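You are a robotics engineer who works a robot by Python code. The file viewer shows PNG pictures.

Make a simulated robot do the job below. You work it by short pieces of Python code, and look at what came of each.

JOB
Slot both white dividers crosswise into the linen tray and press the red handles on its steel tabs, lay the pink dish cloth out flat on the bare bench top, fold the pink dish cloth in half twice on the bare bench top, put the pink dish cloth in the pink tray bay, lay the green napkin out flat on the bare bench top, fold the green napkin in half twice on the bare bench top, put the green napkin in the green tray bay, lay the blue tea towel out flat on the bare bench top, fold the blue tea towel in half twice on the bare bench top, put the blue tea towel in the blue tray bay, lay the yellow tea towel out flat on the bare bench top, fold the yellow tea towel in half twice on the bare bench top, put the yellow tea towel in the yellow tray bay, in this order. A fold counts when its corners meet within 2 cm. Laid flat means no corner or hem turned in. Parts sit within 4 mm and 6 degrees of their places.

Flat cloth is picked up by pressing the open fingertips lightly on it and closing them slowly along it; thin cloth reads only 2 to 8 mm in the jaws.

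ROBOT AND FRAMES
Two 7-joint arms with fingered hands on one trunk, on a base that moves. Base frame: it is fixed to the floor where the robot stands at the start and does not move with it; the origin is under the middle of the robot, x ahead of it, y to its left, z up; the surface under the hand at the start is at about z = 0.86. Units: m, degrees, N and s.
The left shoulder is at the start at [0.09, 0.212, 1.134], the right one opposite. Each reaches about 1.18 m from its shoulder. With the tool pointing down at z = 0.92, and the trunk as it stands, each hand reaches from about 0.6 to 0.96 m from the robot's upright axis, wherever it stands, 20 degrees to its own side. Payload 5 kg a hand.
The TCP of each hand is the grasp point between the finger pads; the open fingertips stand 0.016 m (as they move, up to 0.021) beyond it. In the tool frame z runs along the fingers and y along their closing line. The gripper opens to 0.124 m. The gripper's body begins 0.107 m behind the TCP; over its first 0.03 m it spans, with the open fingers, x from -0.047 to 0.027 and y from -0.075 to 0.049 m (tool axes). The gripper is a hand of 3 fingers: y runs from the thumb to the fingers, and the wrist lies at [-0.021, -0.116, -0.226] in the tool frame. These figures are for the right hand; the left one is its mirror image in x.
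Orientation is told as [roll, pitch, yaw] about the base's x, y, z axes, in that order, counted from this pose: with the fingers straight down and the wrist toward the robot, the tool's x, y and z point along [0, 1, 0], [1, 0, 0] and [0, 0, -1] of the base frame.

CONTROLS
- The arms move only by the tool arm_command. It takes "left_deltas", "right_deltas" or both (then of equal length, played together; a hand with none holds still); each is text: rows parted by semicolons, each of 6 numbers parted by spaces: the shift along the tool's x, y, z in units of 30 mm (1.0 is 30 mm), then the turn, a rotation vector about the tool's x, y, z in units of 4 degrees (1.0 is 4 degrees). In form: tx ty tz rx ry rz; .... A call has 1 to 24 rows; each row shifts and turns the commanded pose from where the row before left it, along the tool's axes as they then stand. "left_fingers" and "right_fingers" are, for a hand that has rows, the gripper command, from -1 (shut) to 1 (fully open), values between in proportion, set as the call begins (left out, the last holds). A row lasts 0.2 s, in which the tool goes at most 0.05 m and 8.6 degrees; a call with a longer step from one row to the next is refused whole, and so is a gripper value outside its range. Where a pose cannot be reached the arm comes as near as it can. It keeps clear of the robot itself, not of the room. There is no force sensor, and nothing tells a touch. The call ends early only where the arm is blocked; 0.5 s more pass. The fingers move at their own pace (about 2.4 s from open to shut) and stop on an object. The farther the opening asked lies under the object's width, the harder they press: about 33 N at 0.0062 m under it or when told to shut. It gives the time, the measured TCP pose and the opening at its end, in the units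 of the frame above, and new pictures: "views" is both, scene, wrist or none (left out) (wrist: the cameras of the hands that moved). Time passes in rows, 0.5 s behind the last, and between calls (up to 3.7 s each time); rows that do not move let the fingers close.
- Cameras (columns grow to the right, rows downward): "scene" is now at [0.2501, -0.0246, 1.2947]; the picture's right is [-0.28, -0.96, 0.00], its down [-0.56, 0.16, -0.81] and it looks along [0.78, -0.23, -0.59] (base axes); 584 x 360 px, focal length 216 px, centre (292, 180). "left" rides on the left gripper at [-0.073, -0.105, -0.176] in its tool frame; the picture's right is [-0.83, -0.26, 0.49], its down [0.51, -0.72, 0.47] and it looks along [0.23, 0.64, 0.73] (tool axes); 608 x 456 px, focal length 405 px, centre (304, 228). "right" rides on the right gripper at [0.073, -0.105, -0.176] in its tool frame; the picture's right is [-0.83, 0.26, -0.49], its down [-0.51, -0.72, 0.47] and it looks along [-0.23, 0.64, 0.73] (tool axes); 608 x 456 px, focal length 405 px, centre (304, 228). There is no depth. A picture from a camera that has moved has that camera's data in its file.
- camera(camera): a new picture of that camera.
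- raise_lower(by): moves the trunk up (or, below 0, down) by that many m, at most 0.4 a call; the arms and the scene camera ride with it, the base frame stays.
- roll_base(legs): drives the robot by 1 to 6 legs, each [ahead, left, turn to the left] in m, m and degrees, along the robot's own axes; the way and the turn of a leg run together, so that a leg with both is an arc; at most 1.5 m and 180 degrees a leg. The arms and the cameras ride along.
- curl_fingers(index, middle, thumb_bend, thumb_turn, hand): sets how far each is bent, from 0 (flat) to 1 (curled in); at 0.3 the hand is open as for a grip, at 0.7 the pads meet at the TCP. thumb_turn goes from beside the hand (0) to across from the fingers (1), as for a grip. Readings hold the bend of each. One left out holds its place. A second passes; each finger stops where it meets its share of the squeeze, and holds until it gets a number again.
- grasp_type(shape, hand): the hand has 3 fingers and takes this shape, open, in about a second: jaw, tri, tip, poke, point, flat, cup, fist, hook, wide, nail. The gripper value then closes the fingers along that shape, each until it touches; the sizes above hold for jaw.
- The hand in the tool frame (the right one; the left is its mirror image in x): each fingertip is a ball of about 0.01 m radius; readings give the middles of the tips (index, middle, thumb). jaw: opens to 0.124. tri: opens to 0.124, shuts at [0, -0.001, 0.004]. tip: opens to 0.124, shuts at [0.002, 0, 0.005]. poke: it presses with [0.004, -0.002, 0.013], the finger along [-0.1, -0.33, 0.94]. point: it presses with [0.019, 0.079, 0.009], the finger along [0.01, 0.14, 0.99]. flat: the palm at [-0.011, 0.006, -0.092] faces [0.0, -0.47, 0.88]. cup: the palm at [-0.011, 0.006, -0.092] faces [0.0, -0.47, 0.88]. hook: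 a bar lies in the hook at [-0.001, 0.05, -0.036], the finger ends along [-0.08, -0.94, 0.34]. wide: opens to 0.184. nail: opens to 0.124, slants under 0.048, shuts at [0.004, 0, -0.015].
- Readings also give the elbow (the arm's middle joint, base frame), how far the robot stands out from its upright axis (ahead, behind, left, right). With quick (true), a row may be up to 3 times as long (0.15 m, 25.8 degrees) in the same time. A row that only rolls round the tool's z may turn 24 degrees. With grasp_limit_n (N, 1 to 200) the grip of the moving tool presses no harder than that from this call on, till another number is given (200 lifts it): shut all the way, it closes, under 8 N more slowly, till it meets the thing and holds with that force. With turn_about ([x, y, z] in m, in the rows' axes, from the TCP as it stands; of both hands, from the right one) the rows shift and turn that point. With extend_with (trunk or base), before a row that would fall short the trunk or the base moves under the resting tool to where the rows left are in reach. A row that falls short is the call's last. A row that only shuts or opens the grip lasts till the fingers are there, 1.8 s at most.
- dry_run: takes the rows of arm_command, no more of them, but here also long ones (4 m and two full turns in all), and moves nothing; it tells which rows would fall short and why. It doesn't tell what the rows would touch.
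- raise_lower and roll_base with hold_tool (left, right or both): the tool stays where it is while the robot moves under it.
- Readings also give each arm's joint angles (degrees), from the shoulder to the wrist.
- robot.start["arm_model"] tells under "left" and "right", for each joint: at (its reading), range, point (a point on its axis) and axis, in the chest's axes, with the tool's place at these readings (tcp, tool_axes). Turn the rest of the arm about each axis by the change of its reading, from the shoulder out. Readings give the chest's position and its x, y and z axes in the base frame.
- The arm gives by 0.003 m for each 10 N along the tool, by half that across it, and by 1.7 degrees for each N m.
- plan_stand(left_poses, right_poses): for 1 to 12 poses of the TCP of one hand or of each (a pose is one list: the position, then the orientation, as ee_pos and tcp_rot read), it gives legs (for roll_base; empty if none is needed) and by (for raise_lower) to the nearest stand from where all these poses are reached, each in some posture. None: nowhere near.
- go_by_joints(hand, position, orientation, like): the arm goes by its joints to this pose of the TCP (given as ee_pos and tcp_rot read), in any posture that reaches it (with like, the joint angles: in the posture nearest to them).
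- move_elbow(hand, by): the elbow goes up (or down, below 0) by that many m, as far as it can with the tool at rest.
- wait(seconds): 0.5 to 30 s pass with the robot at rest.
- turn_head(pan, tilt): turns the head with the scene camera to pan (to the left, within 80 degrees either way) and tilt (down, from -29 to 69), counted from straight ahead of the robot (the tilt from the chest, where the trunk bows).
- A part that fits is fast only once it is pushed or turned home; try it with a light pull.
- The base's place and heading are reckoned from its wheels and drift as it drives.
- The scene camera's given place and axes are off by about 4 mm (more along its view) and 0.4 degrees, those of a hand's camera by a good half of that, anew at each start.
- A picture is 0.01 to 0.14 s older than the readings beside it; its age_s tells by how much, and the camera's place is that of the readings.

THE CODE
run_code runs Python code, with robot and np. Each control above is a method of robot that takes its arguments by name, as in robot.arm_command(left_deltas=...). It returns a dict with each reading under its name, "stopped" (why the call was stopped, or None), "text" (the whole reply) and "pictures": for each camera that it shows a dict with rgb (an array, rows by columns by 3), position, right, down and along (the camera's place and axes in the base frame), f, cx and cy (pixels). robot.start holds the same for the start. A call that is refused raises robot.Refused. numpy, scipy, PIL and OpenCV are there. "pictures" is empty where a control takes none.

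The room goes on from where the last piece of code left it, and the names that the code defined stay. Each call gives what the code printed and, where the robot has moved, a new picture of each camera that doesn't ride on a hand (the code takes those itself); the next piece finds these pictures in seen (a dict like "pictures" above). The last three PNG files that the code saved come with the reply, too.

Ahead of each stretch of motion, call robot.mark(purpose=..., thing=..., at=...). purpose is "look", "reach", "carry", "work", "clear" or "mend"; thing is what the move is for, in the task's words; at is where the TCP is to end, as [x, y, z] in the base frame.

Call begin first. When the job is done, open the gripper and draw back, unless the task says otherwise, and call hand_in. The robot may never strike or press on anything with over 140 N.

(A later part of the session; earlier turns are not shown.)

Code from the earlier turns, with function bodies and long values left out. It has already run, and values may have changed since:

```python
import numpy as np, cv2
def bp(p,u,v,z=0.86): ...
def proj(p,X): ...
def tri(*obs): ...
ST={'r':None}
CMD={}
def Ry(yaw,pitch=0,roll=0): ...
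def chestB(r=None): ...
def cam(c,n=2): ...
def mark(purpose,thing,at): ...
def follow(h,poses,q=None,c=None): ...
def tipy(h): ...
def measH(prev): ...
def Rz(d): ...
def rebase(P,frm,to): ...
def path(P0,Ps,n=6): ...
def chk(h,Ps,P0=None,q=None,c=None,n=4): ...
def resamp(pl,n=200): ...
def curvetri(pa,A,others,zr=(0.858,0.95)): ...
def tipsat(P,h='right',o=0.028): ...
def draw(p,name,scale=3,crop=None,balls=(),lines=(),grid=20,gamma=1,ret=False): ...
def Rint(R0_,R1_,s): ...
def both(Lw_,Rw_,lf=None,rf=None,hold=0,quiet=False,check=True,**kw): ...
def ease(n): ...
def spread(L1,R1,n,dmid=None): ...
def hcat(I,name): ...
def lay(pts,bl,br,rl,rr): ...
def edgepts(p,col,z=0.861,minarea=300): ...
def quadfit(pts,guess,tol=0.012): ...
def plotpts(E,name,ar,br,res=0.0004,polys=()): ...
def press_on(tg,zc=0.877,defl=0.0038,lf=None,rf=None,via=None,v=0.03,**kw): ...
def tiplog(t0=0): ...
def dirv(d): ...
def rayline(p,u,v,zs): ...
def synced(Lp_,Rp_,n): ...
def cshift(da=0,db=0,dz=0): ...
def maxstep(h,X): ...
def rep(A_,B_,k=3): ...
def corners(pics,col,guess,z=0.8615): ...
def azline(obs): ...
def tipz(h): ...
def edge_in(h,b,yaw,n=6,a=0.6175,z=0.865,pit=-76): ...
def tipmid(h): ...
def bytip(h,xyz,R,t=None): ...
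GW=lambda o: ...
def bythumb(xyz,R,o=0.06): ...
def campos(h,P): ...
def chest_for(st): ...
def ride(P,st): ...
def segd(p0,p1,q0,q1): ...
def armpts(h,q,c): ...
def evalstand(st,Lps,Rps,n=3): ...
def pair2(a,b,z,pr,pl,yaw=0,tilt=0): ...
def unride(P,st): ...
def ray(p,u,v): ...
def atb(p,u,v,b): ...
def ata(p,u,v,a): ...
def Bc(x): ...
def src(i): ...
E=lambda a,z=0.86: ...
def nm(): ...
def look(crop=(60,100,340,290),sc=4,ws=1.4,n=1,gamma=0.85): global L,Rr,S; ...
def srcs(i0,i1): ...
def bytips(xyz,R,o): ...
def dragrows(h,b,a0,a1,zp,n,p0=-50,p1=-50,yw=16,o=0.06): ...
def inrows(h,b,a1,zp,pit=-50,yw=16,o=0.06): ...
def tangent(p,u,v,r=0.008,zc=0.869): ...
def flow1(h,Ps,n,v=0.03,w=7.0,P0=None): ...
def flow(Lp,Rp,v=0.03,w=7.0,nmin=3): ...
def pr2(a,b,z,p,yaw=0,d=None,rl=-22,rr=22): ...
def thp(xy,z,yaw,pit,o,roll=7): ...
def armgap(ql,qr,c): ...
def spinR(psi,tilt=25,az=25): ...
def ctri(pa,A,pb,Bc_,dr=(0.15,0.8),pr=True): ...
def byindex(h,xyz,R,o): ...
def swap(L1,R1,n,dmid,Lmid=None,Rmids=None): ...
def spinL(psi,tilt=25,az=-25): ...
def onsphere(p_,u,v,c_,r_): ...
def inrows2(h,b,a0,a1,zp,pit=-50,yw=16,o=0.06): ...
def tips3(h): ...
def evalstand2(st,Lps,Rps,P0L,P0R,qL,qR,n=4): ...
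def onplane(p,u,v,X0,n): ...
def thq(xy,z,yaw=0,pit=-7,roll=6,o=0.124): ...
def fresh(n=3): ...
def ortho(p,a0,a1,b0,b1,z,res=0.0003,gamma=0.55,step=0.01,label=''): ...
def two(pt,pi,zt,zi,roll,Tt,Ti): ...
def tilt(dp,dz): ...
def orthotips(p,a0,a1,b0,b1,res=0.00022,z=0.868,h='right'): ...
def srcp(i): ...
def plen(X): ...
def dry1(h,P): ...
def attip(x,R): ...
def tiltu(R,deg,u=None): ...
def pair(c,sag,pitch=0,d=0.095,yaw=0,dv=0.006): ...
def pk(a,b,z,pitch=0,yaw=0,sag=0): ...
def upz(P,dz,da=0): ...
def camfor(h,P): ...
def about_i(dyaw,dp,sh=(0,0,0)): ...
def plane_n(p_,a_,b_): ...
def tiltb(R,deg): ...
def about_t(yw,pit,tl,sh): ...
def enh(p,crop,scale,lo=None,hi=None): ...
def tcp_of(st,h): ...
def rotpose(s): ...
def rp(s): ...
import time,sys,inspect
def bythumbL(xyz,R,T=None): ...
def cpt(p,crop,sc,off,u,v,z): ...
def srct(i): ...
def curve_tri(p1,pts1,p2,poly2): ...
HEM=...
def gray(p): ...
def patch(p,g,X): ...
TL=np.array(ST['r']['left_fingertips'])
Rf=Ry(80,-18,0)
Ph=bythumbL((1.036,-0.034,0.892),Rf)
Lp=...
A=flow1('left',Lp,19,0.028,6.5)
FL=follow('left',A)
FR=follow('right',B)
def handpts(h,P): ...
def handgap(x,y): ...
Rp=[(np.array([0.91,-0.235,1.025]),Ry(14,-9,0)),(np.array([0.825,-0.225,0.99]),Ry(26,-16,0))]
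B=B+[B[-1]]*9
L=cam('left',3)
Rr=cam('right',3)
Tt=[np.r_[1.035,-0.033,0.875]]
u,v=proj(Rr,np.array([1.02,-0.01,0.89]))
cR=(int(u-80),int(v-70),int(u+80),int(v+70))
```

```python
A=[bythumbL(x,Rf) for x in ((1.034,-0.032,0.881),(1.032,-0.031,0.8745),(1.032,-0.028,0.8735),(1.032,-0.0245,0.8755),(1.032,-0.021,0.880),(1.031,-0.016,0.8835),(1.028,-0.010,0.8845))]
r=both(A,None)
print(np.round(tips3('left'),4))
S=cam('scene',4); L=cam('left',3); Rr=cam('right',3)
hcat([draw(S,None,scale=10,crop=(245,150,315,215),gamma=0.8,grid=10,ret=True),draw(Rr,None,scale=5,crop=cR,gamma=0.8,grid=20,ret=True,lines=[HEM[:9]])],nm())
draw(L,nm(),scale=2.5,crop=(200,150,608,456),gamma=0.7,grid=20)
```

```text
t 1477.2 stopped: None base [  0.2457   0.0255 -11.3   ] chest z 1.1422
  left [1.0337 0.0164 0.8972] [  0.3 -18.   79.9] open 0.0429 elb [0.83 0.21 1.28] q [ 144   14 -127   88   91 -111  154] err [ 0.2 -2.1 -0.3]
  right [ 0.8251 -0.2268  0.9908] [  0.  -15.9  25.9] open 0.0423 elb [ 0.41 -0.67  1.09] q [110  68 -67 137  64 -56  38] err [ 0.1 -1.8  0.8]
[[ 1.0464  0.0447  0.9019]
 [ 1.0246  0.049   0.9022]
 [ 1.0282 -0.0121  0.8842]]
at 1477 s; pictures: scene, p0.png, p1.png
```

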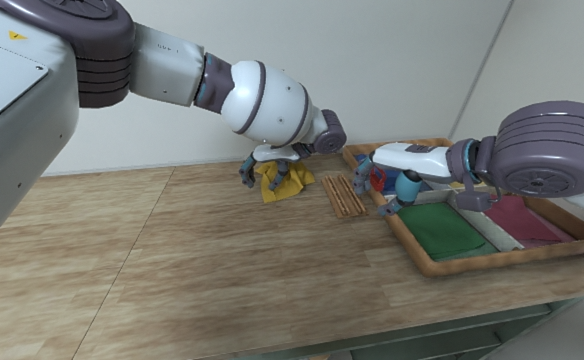

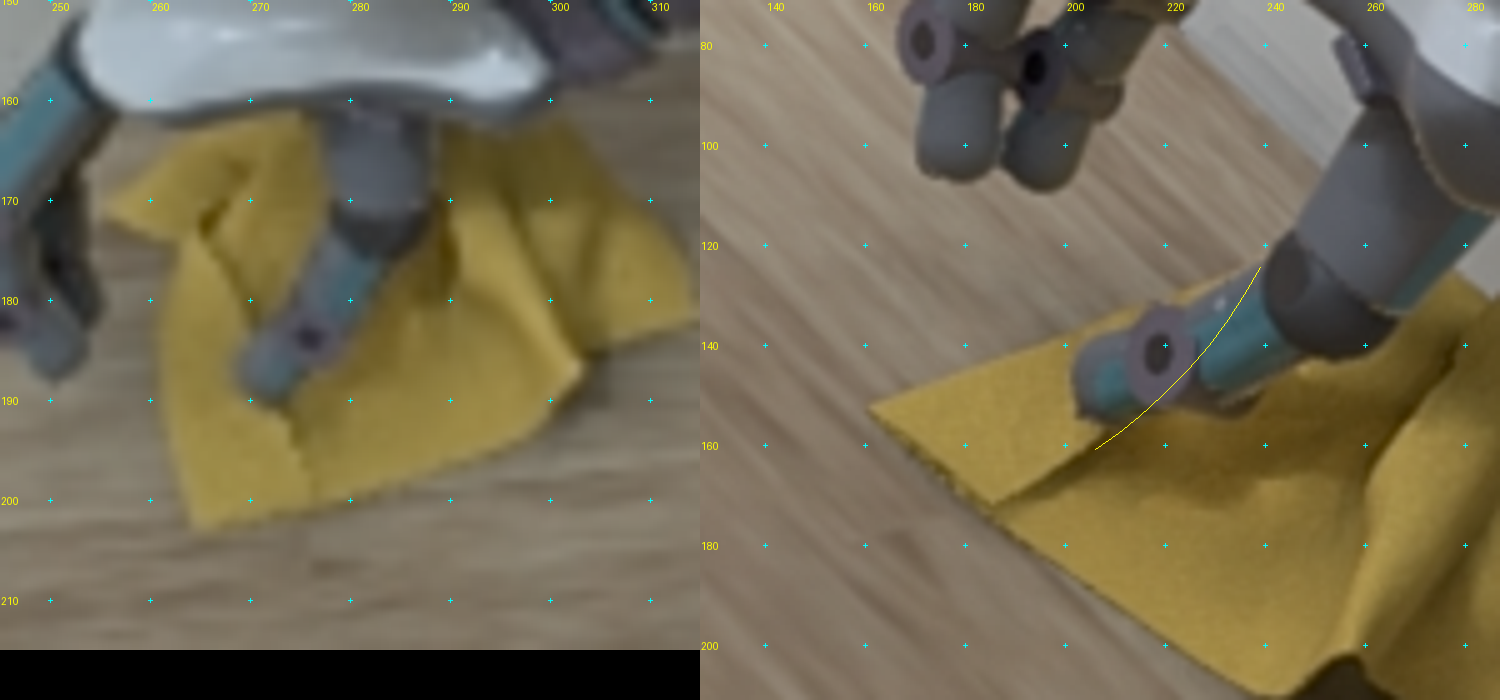

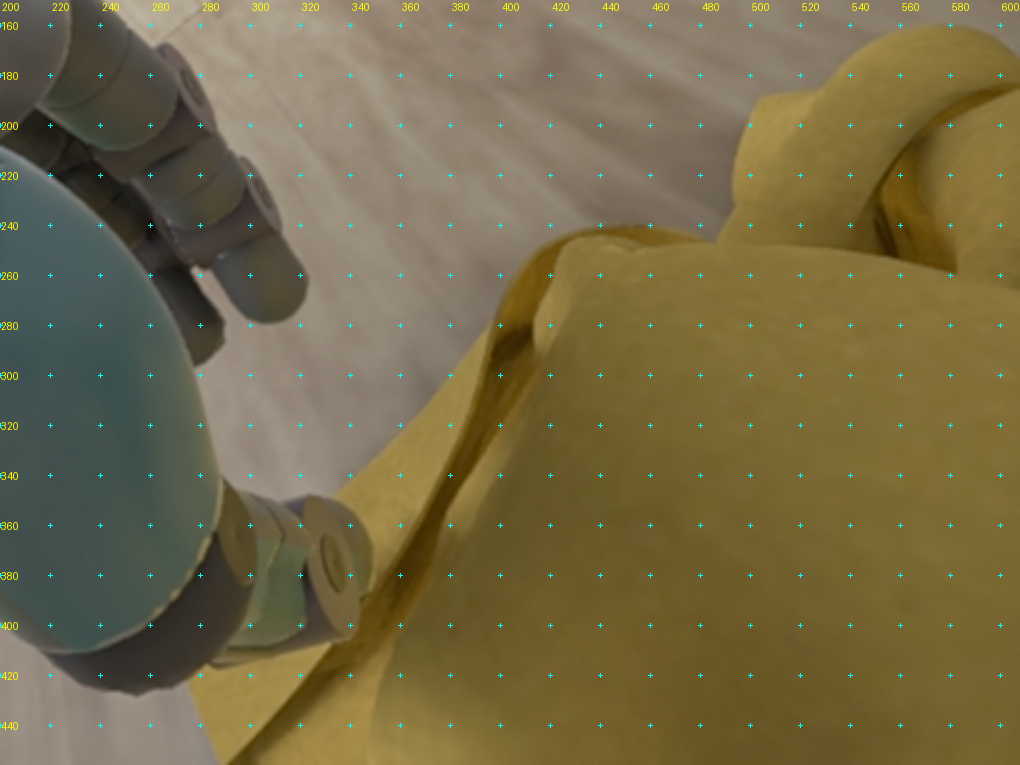

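```python
Rf2=Ry(74,-10,-10)
A=[bythumbL((1.030,-0.015,0.893),Ry(79,-17,-1)),bythumbL((1.038,-0.025,0.899),Ry(77,-14,-5)),bythumbL((1.047,-0.029,0.895),Ry(75,-11,-9)),bythumbL((1.050,-0.028,0.885),Rf2),bythumbL((1.051,-0.027,0.8775),Rf2),bythumbL((1.051,-0.025,0.876),Rf2)]
F_=follow('left',A); print(max(x[1] for x in F_),np.round(F_[-1][0]),[np.round(A[-1][0]+A[-1][1]@t,3).tolist() for t in TL])
r=both(A,None)
print(np.round(tips3('left'),4))
S=cam('scene',4); L=cam('left',3); Rr=cam('right',3)
hcat([draw(S,None,scale=10,crop=(245,150,315,215),gamma=0.8,grid=10,ret=True),draw(Rr,None,scale=5,crop=cR,gamma=0.8,grid=20,ret=True,lines=[HEM[:9]])],nm())
draw(L,nm(),scale=3.5,crop=(240,200,500,456),gamma=0.7,grid=20)
```

```text
0.00018835141480859477 [ 146.   18. -126.   95.   81.  -99.  158.] [[1.076, 0.031, 0.887], [1.055, 0.038, 0.883], [1.051, -0.025, 0.876]]
t 1478.8 stopped: None base [  0.2457   0.0255 -11.3   ] chest z 1.1426
  left [1.0601 0.0036 0.8845] [-10.1  -9.9  73.9] open 0.0429 elb [0.83 0.24 1.28] q [ 145   18 -126   94   81 -100  158] err [ 0.9 -0.8 -0.4]
  right [ 0.8252 -0.2263  0.9907] [  0.  -15.9  25.9] open 0.0423 elb [ 0.41 -0.67  1.09] q [110  68 -67 137  64 -55  38] err [ 0.2 -1.3  0.7]
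[[ 1.0765  0.0303  0.8863]
 [ 1.0558  0.0375  0.8826]
 [ 1.0518 -0.0258  0.8757]]
at 1479 s; pictures: scene, p2.png, p3.png
```

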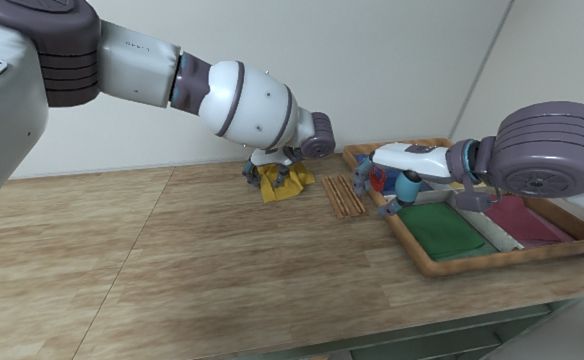

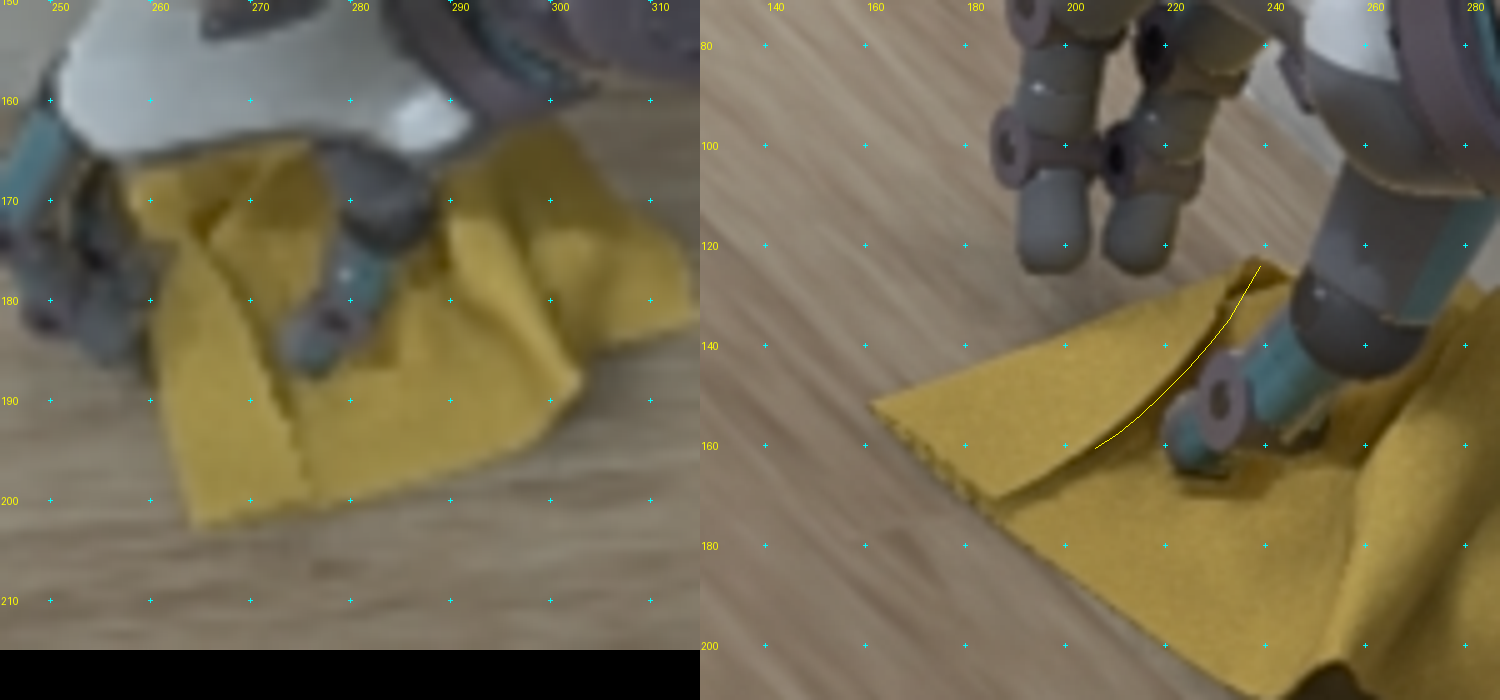

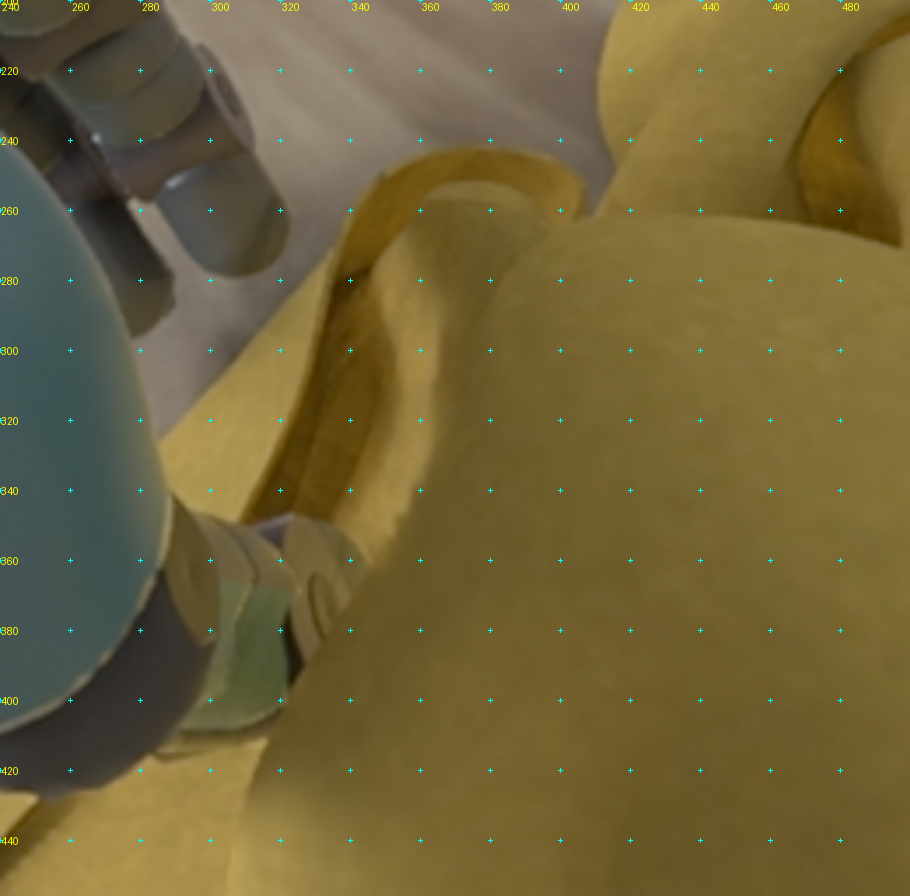

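```python
H2=curve_tri(L,[(311,348),(320,332),(326,317),(331,298),(336,274)],Rr,[(236,124),(231,131),(227,139),(220,148),(210,157),(200,163),(185,170)])
print(np.round(bp(Rr,184.5,170.3,0.870),4),np.round(bp(Rr,159,151.5,0.862),4))
draw(Rr,nm(),scale=11,crop=(150,110,260,190),gamma=1,grid=10,balls=[tipz('left')[2]])
```

```text
(311, 348) [220.7 147.1] [ 1.0523 -0.0108  0.8772] 0.1
(320, 332) [223.5 143.5] [ 1.0606 -0.0071  0.8784] 0.1
(326, 317) [226.6 139.5] [ 1.0674 -0.0043  0.8817] 0.1
(331, 298) [229.6 133.9] [1.0752 0.0002 0.8859] 0.0
(336, 274) [234.3 126.3] [1.0843 0.0047 0.8934] 0.1
[ 0.9794 -0.0271  0.87  ] [0.9799 0.0118 0.862 ]
at 1479 s; pictures: p4.png
```

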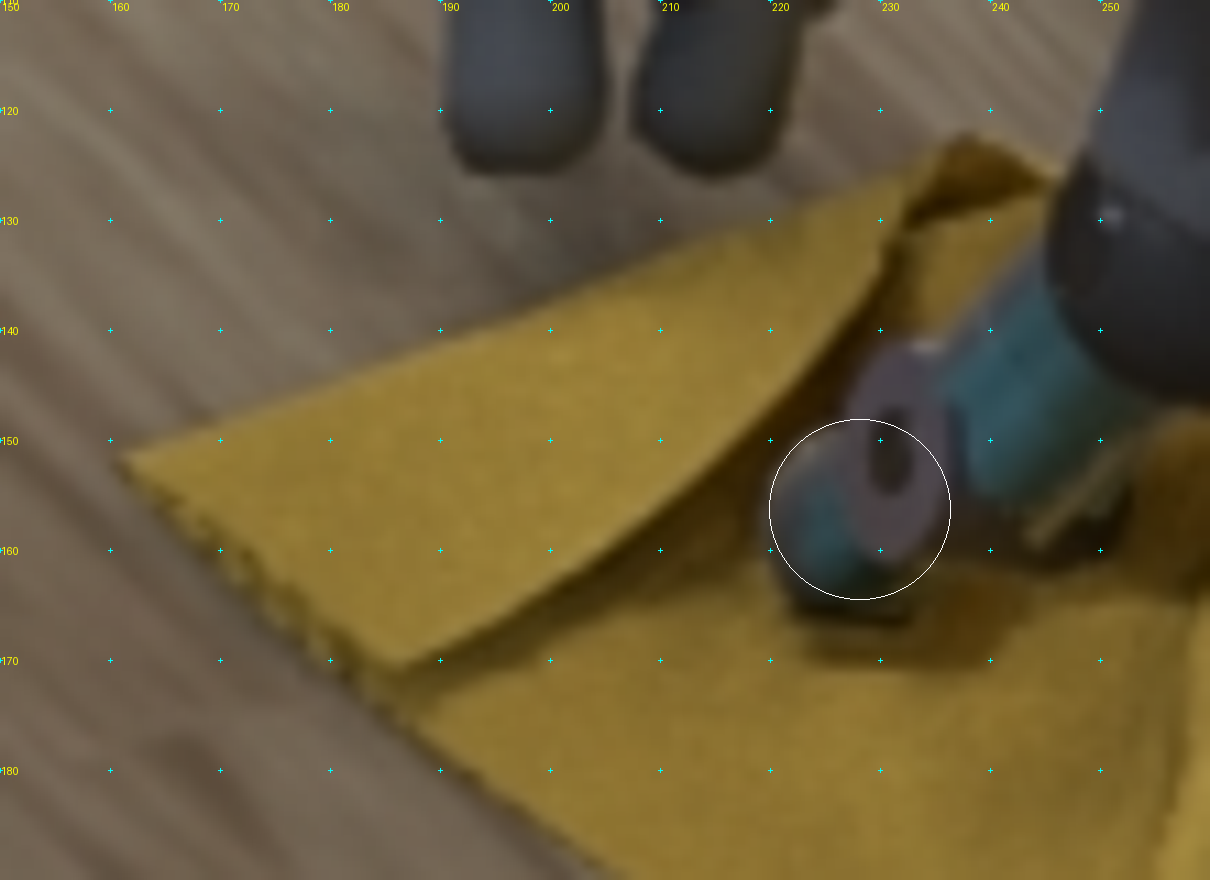

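```python
A=[bythumbL(x,Rf2) for x in ((1.057,-0.0235,0.875),(1.063,-0.020,0.8745),(1.066,-0.014,0.8745),(1.067,-0.008,0.875),(1.066,-0.003,0.8765))]
r=both(A,None)
print(np.round(tips3('left'),4))
S=cam('scene',4); L=cam('left',3); Rr=cam('right',3)
hcat([draw(S,None,scale=10,crop=(245,150,315,215),gamma=0.8,grid=10,ret=True),draw(Rr,None,scale=8,crop=(140,100,260,190),gamma=1,grid=20,ret=True)],nm())
draw(L,nm(),scale=3.5,crop=(240,200,500,456),gamma=0.7,grid=20)
```

```text
t 1480.5 stopped: None base [  0.2457   0.0255 -11.3   ] chest z 1.1426
  left [1.0742 0.0256 0.8867] [-10.1 -10.   73.9] open 0.0429 elb [0.83 0.26 1.28] q [ 145   20 -127   94   79  -99  156] err [-0.  -0.8  1.3]
  right [ 0.8251 -0.2268  0.9907] [  0.  -15.9  25.9] open 0.0423 elb [ 0.41 -0.67  1.09] q [110  68 -67 137  64 -55  38] err [ 0.1 -1.8  0.7]
[[ 1.0906  0.0523  0.8886]
 [ 1.0699  0.0595  0.8848]
 [ 1.0659 -0.0038  0.8778]]
at 1481 s; pictures: scene, p5.png, p6.png
```

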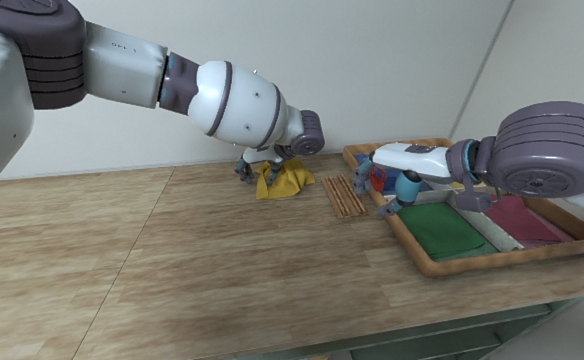

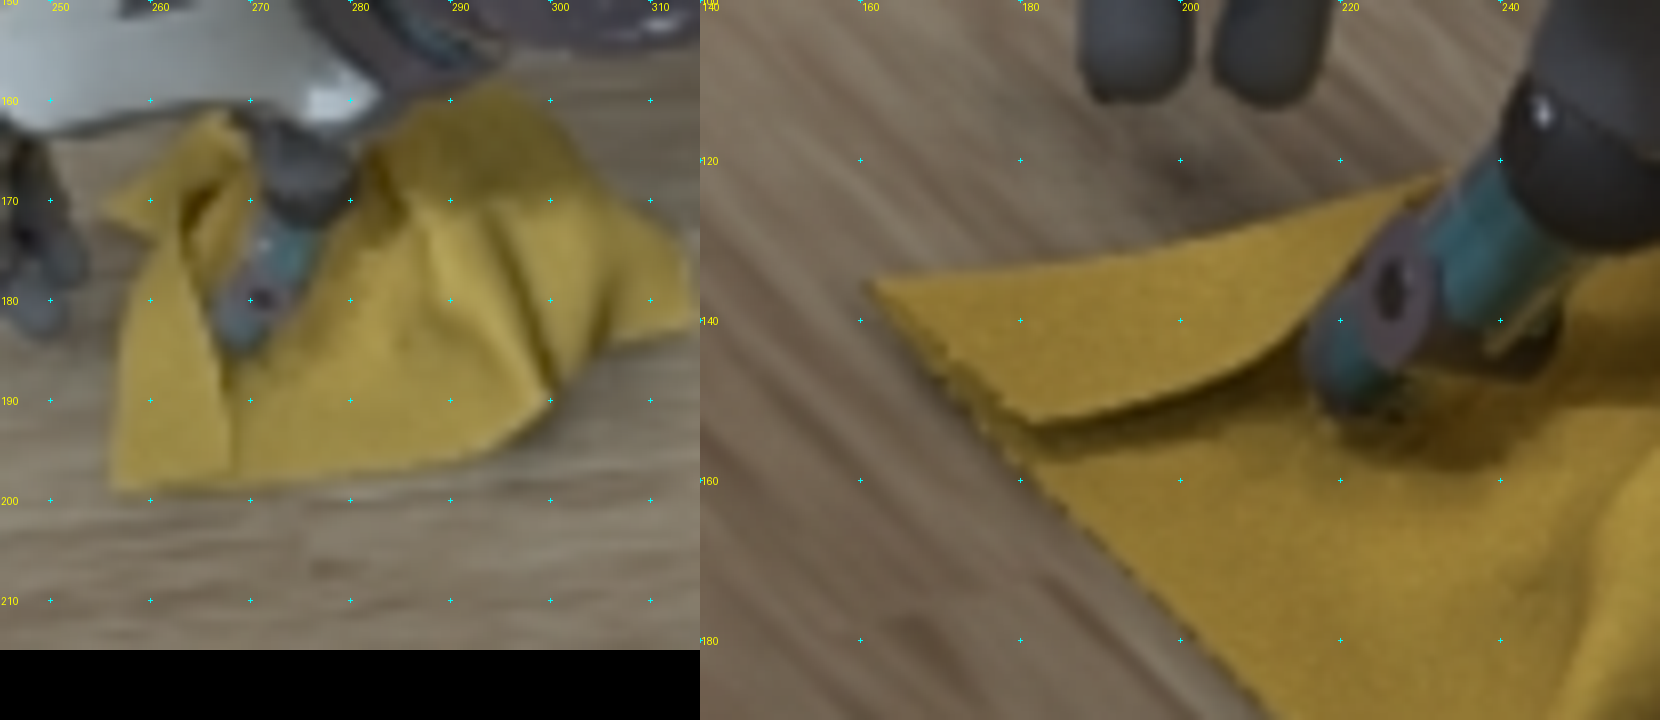

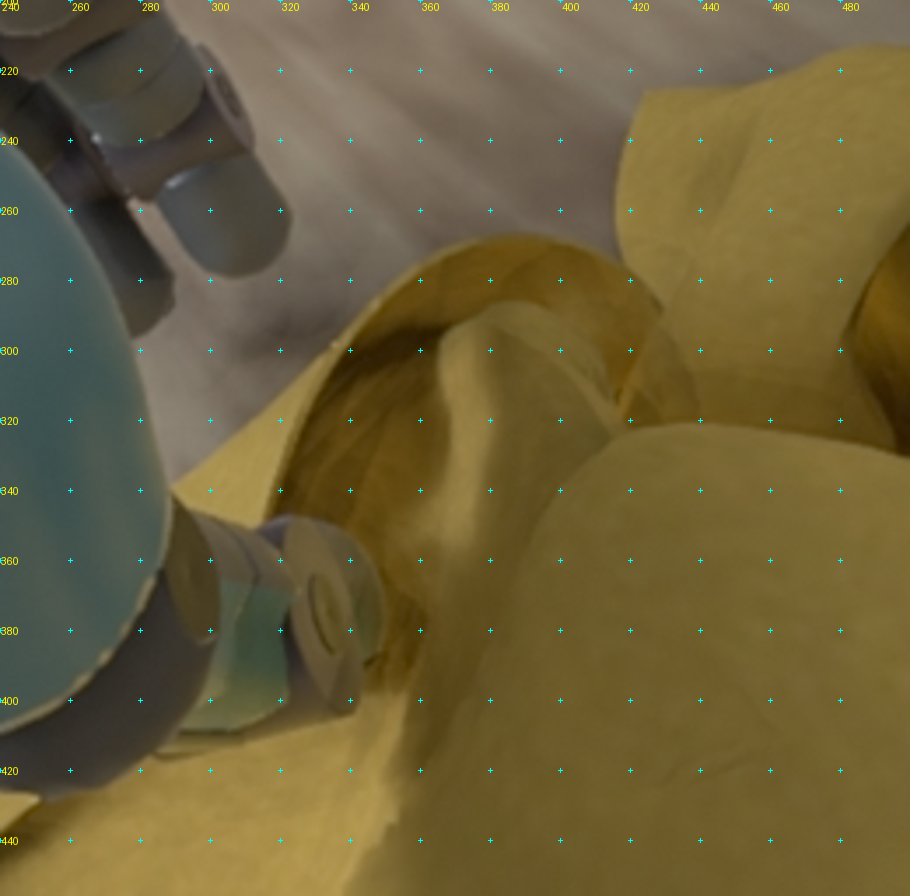

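```python
H3=curve_tri(L,[(317,347),(322,328),(329,312),(338,297),(350,284)],Rr,[(234,121.5),(227,126),(221,133),(215,141),(208,146),(198,150),(181.5,153.5)])
print()
H3b=curve_tri(S,[(268,196.5),(267.7,192),(267,187),(265.5,182),(264,177),(263.3,173),(264.5,169.5)],Rr,[(234,121.5),(227,126),(221,133),(215,141),(208,146),(198,150),(181.5,153.5)])
print('C1',tri((S,268,197),(Rr,181.5,153.5)),'F',tri((S,256,199),(Rr,160,135.5)))
hcat([draw(S,None,scale=22,crop=(250,160,285,203),gamma=1,grid=5,ret=True),draw(L,None,scale=2,crop=(200,100,608,456),gamma=0.8,grid=20,ret=True)],nm())
```

```text
(317, 347) [220.  134.4] [1.0712 0.0092 0.8778] 0.1
(322, 328) [224.9 128.5] [1.0786 0.0115 0.8846] 0.1
(329, 312) [230.  124.1] [1.0858 0.0123 0.8905] 0.0
(338, 297) [234.  121.5] [1.0936 0.0138 0.8932] 0.7
(350, 284) [234.  121.5] [1.1032 0.0194 0.8883] 1.7

(268, 196.5) [185.  152.8] [1.0078 0.0005 0.8654] 0.2
(267.7, 192) [197.9 150. ] [1.0295 0.0008 0.8657] 0.3
(267, 187) [209.8 144.7] [1.0498 0.0022 0.8699] 0.0
(265.5, 182) [218.9 135.8] [1.065 0.006 0.879] 0.1
(264, 177) [227.2 125.8] [1.0774 0.0097 0.8905] 0.0
(263.3, 173) [234.  121.5] [1.0912 0.0115 0.8956] 2.4
(264.5, 169.5) [234.  121.5] [1.0888 0.0075 0.9036] 14.3
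C1 (array([1.0034, 0.0006, 0.8657]), [array([0. , 0.3]), array([ 0.7, -0.5])]) F (array([1.0049, 0.0375, 0.8603]), [array([0. , 0.3]), array([ 0.8, -0.5])])
at 1481 s; pictures: p7.png
```

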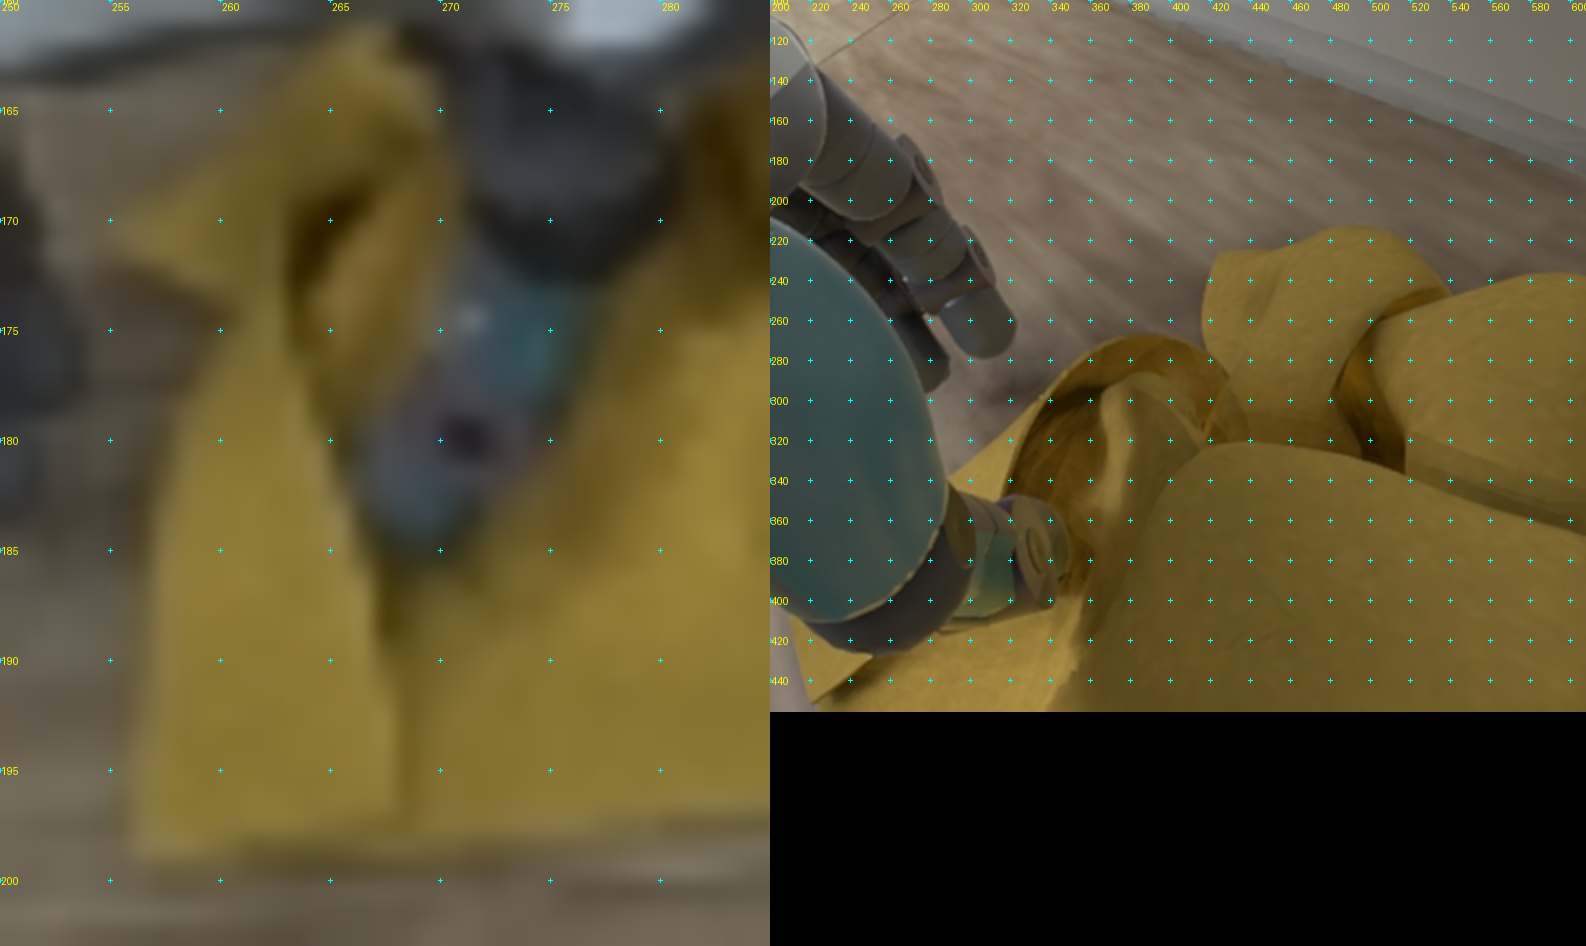

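```python
A=[bythumbL(x,Rf2) for x in ((1.069,-0.0005,0.8785),(1.072,0.003,0.8815),(1.073,0.008,0.8845),(1.072,0.014,0.8865))]
r=both(A,None)
print(np.round(tips3('left'),4))
S=cam('scene',4); L=cam('left',3); Rr=cam('right',3)
hcat([draw(S,None,scale=10,crop=(235,150,305,215),gamma=0.8,grid=10,ret=True),draw(Rr,None,scale=8,crop=(140,85,260,175),gamma=1,grid=20,ret=True)],nm())
draw(L,nm(),scale=3.5,crop=(200,200,460,456),gamma=0.7,grid=20)
```

```text
t 1481.9 stopped: None base [  0.2457   0.0255 -11.3   ] chest z 1.1424
  left [1.0819 0.0428 0.895 ] [-10.1  -9.9  73.9] open 0.0429 elb [0.83 0.28 1.29] q [ 147   22 -128   94   79  -98  154] err [ 1.7 -0.6 -0.4]
  right [ 0.825  -0.2265  0.9909] [  0.  -15.9  25.9] open 0.0423 elb [ 0.41 -0.67  1.09] q [110  68 -67 137  64 -55  38] err [ 0.  -1.5  0.9]
[[1.0983 0.0695 0.8968]
 [1.0776 0.0767 0.8931]
 [1.0736 0.0134 0.8862]]
at 1482 s; pictures: scene, p8.png, p9.png
```

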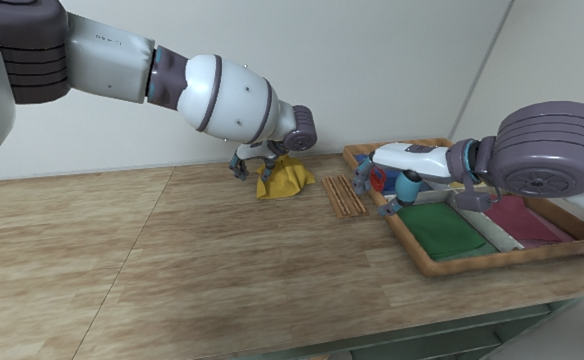

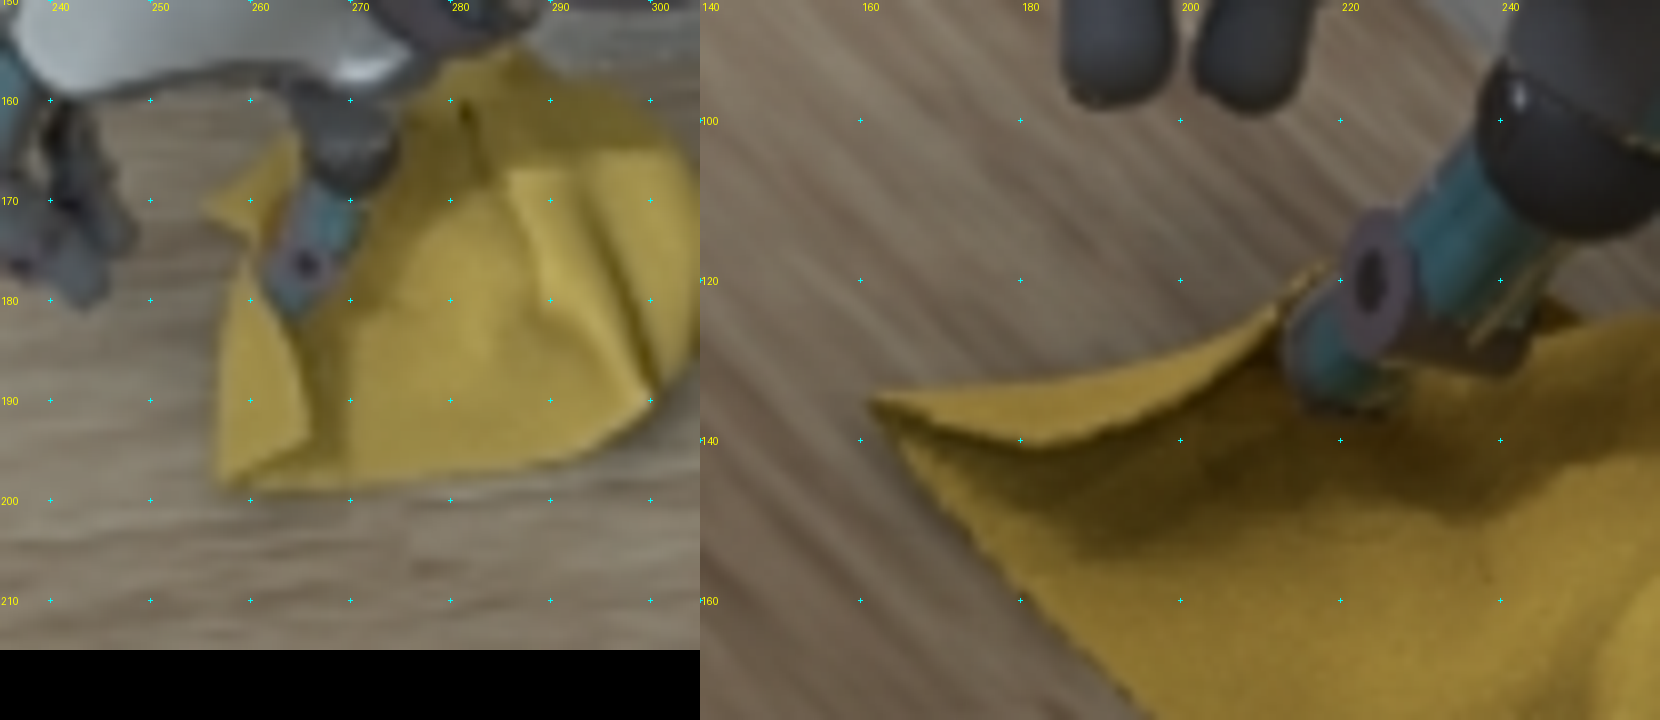

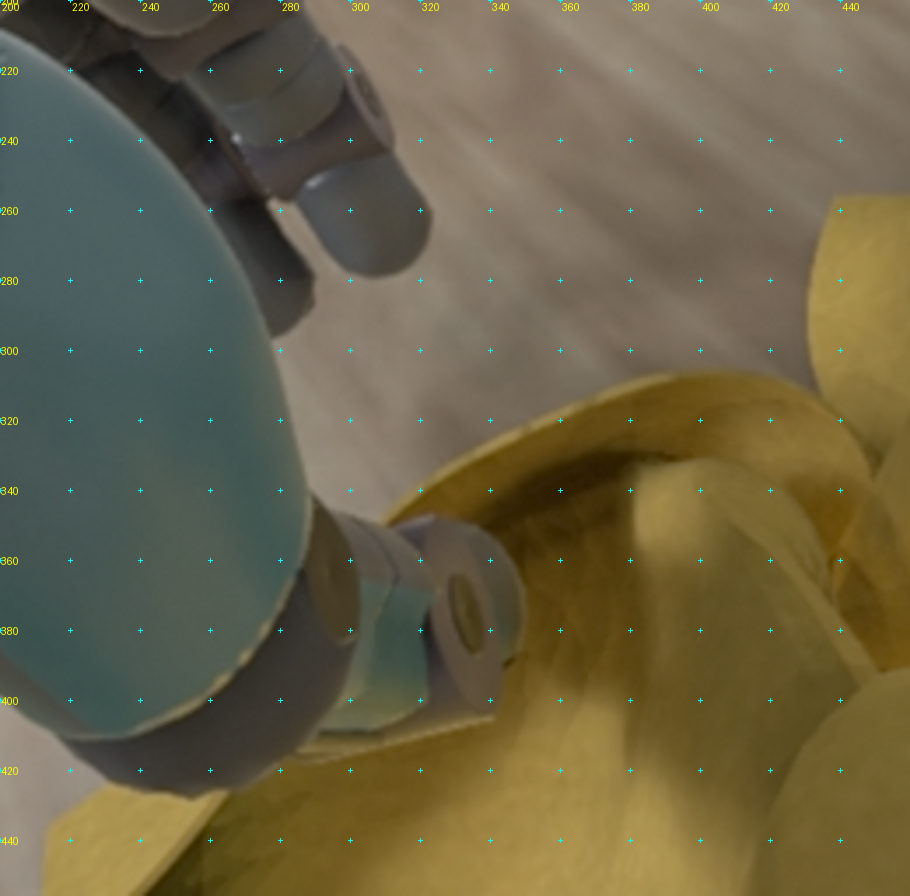

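```python
print('C1',tri((S,266,193.5),(Rr,182,141)),'F',tri((S,256.5,199),(Rr,160.5,135)))
H4=curve_tri(S,[(265.5,189),(264,185),(262.5,181.5),(260.5,177)],Rr,[(216,119),(210,126),(200,134),(190,139),(182,141)])
A=[bythumbL(x,Rf2) for x in ((1.070,0.018,0.886),(1.066,0.022,0.884),(1.060,0.025,0.882))]
r=both(A,None)
print(np.round(tips3('left'),4))
S=cam('scene',4); L=cam('left',3); Rr=cam('right',3)
hcat([draw(S,None,scale=10,crop=(235,150,305,215),gamma=0.8,grid=10,ret=True),draw(Rr,None,scale=8,crop=(140,85,260,175),gamma=1,grid=20,ret=True)],nm())
draw(L,nm(),scale=3.5,crop=(200,200,460,456),gamma=0.7,grid=20)
```

```text
C1 (array([1.001 , 0.0059, 0.8811]), [array([-0. ,  0.5]), array([ 1.2, -0.8])]) F (array([1.0023, 0.0361, 0.8628]), [array([-0. ,  0.2]), array([ 0.4, -0.2])])
(265.5, 189) [196.5 135.8] [1.0215 0.0067 0.8843] 0.1
(264, 185) [204.9 130.1] [1.038  0.0108 0.8875] 0.0
(262.5, 181.5) [211.5 124.2] [1.0515 0.015  0.8916] 0.0
(260.5, 177) [216. 119.] [1.0673 0.0212 0.8952] 5.4
t 1482.9 stopped: None base [  0.2457   0.0254 -11.3   ] chest z 1.1424
  left [1.0701 0.0533 0.8902] [-10.2 -10.   73.9] open 0.0429 elb [0.82 0.29 1.28] q [ 147   23 -128   97   79  -98  156] err [ 1.8 -1.1 -0.7]
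  right [ 0.8251 -0.2266  0.9908] [  0.  -15.9  25.9] open 0.0423 elb [ 0.41 -0.67  1.09] q [110  68 -67 137  64 -55  38] err [ 0.1 -1.6  0.8]
[[1.0865 0.08   0.8921]
 [1.0658 0.0872 0.8883]
 [1.0618 0.0239 0.8813]]
at 1484 s; pictures: scene, p10.png, p11.png
```

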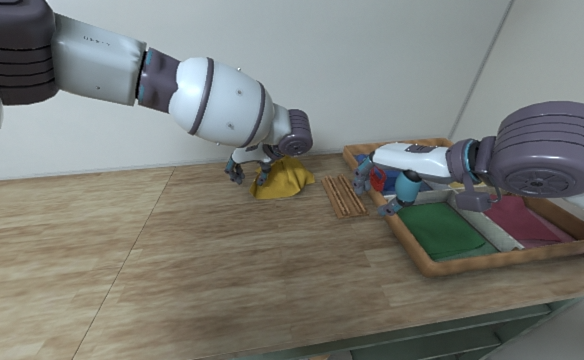

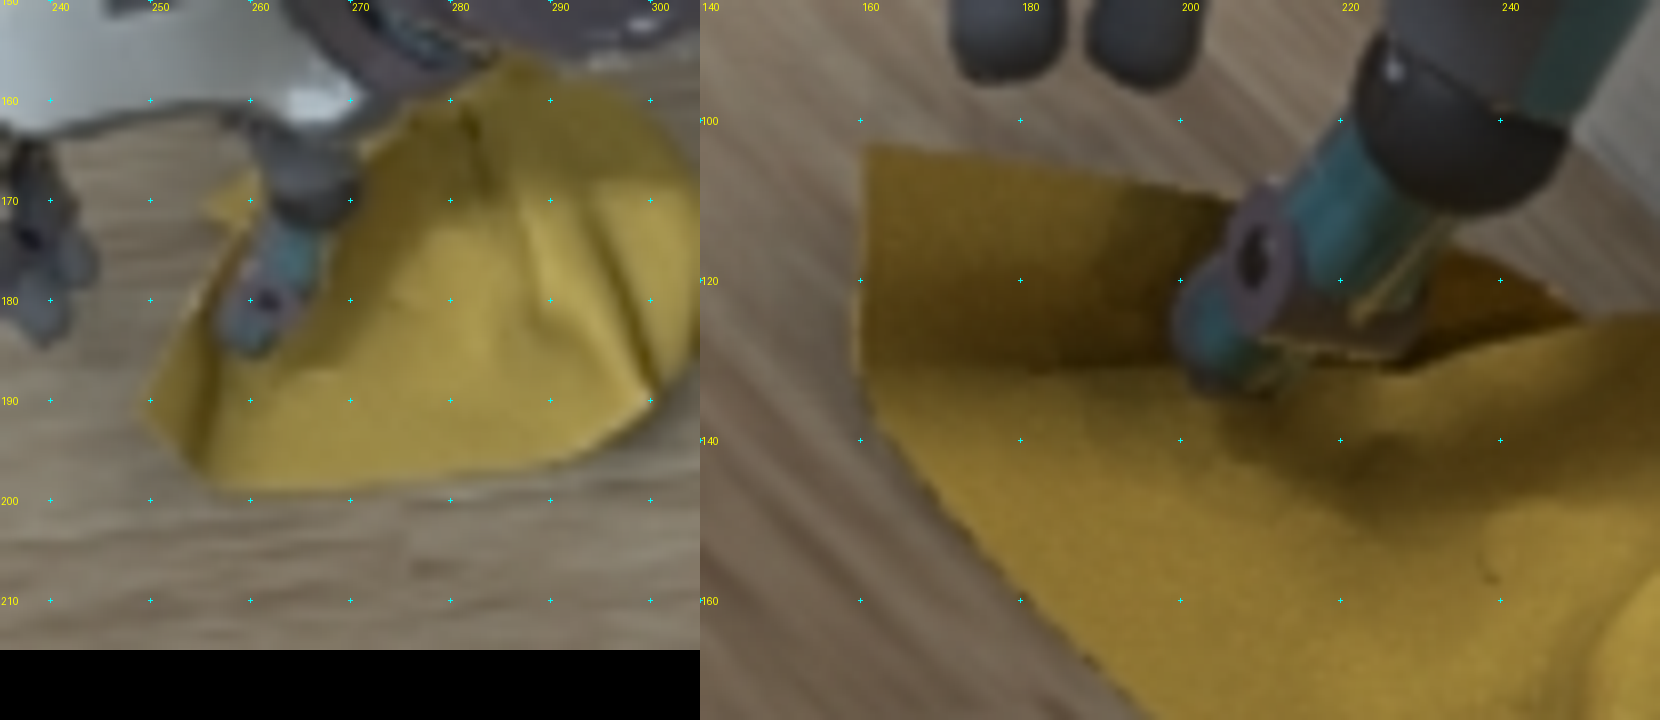

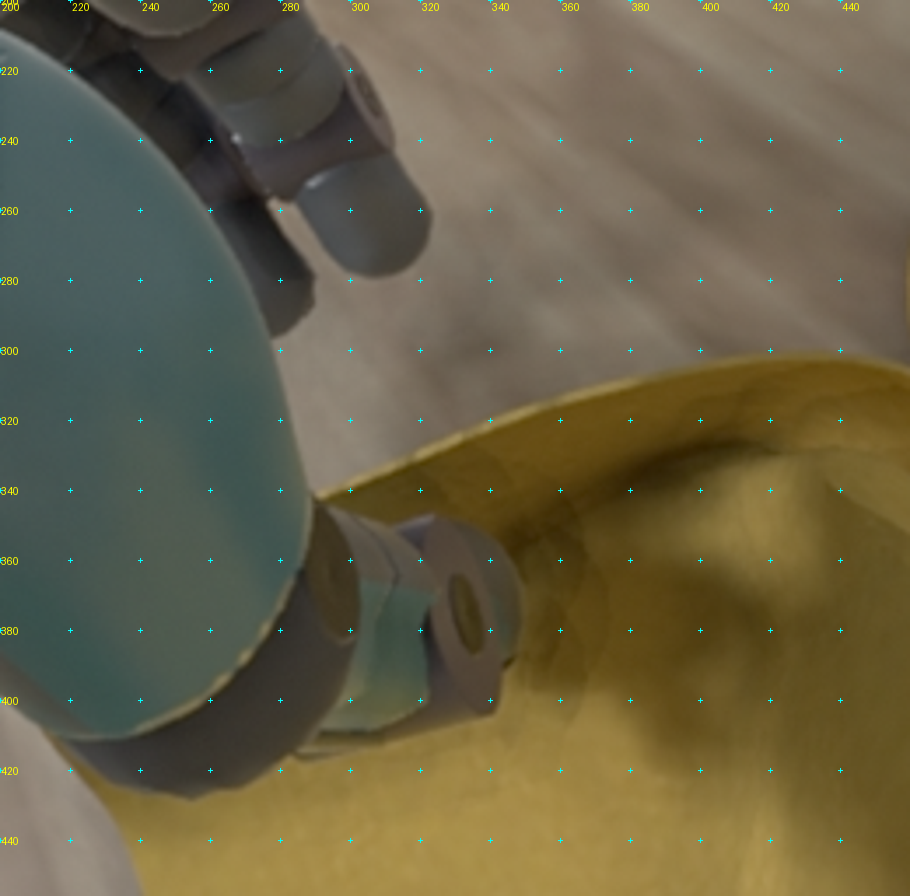

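```python
C1,e=tri((S,248.7,191),(Rr,160,103)); print('C1',np.round(C1,4),e)
Fb,e=tri((S,254.8,197.5),(Rr,159.5,132)); print('base',np.round(Fb,4),e)
H5=curve_tri(L,[(291,342),(310,334),(340,320),(380,307)],Rr,[(160,103),(180,105),(205,109.5),(235,116)])
H6=curve_tri(S,[(251,186),(254,181),(257,176)],Rr,[(160,103),(180,105),(205,109.5),(235,116)])
```

```text
C1 [1.0053 0.0557 0.8926] [array([-0. ,  0.5]), array([ 1.1, -0.7])]
base [1.0065 0.0409 0.8636] [array([-0. ,  0.7]), array([ 1.6, -1.1])]
(291, 342) [199.1 108.4] [1.0556 0.0425 0.8924] 0.1
(310, 334) [205.6 109.6] [1.0654 0.0401 0.892 ] 0.1
(340, 320) [214.6 111.6] [1.0812 0.0375 0.8902] 0.1
(380, 307) [228.7 114.6] [1.1001 0.0289 0.8913] 0.0
(251, 186) [181.  105.2] [1.0315 0.0498 0.8924] 0.1
(254, 181) [199.8 108.6] [1.0552 0.0412 0.8933] 0.1
(257, 176) [218.7 112.5] [1.0819 0.0322 0.8932] 0.0
at 1484 s; pictures: none, as the robot has not moved
```

```python
Rq=Ry(75,-2,-3); p0=np.array([1.026,0.0465,0.883])
P0=CMD['left']
A=[(P0[0]*(1-s)+p0*s+[0,0,0.002*np.sin(np.pi*s)],Rint(P0[1],Rq,s)) for s in ease(5)]
print([np.round(A[-1][0]+A[-1][1]@t,3).tolist() for t in TL],max(x[1] for x in follow('left',A)))
mark('reach','yellow tea towel',p0)
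r=both(A,None,quiet=True); print(np.round(tips3('left'),4))
Ra=cam('right',1)
r=both([(p0,Rq)]*6,None,lf=-1,grasp_limit_n=12)
print(np.round(tips3('left'),4),ST['r']['left_bend'])
S=cam('scene',4); L=cam('left',3); Rr=cam('right',3)
hcat([draw(Ra,None,scale=7,crop=(120,75,240,175),gamma=1,grid=20,ret=True),draw(Rr,None,scale=7,crop=(120,75,240,175),gamma=1,grid=20,ret=True)],nm())
hcat([draw(S,None,scale=11,crop=(225,150,305,215),gamma=0.8,grid=10,ret=True),draw(L,None,scale=2.8,crop=(200,200,460,456),gamma=0.7,grid=20,ret=True)],nm())
```

```text
[[1.041, 0.074, 0.88], [1.02, 0.08, 0.879], [1.018, 0.016, 0.878]] 0.00015977949244592033
[[1.0431 0.0715 0.8807]
 [1.0219 0.0778 0.8796]
 [1.0194 0.014  0.8794]]
t 1488.2 stopped: None base [  0.2457   0.0254 -11.3   ] chest z 1.1448
  left [1.0279 0.0445 0.884 ] [-2.9 -2.  75. ] open 0.0 elb [0.82 0.31 1.28] q [ 146   26 -124   99   87  -98  153] err [ 1.9 -2.   1. ]
  right [ 0.8251 -0.2268  0.9907] [  0.  -15.9  25.9] open 0.0423 elb [ 0.41 -0.66  1.09] q [110  68 -68 137  63 -55  38] err [ 0.1 -1.8  0.7]
[[1.0373 0.0471 0.8796]
 [1.0145 0.0496 0.8771]
 [1.0244 0.0313 0.8793]] [0.7, 0.71, 0.7, 1.0]
at 1488 s; pictures: scene, p12.png, p13.png
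```

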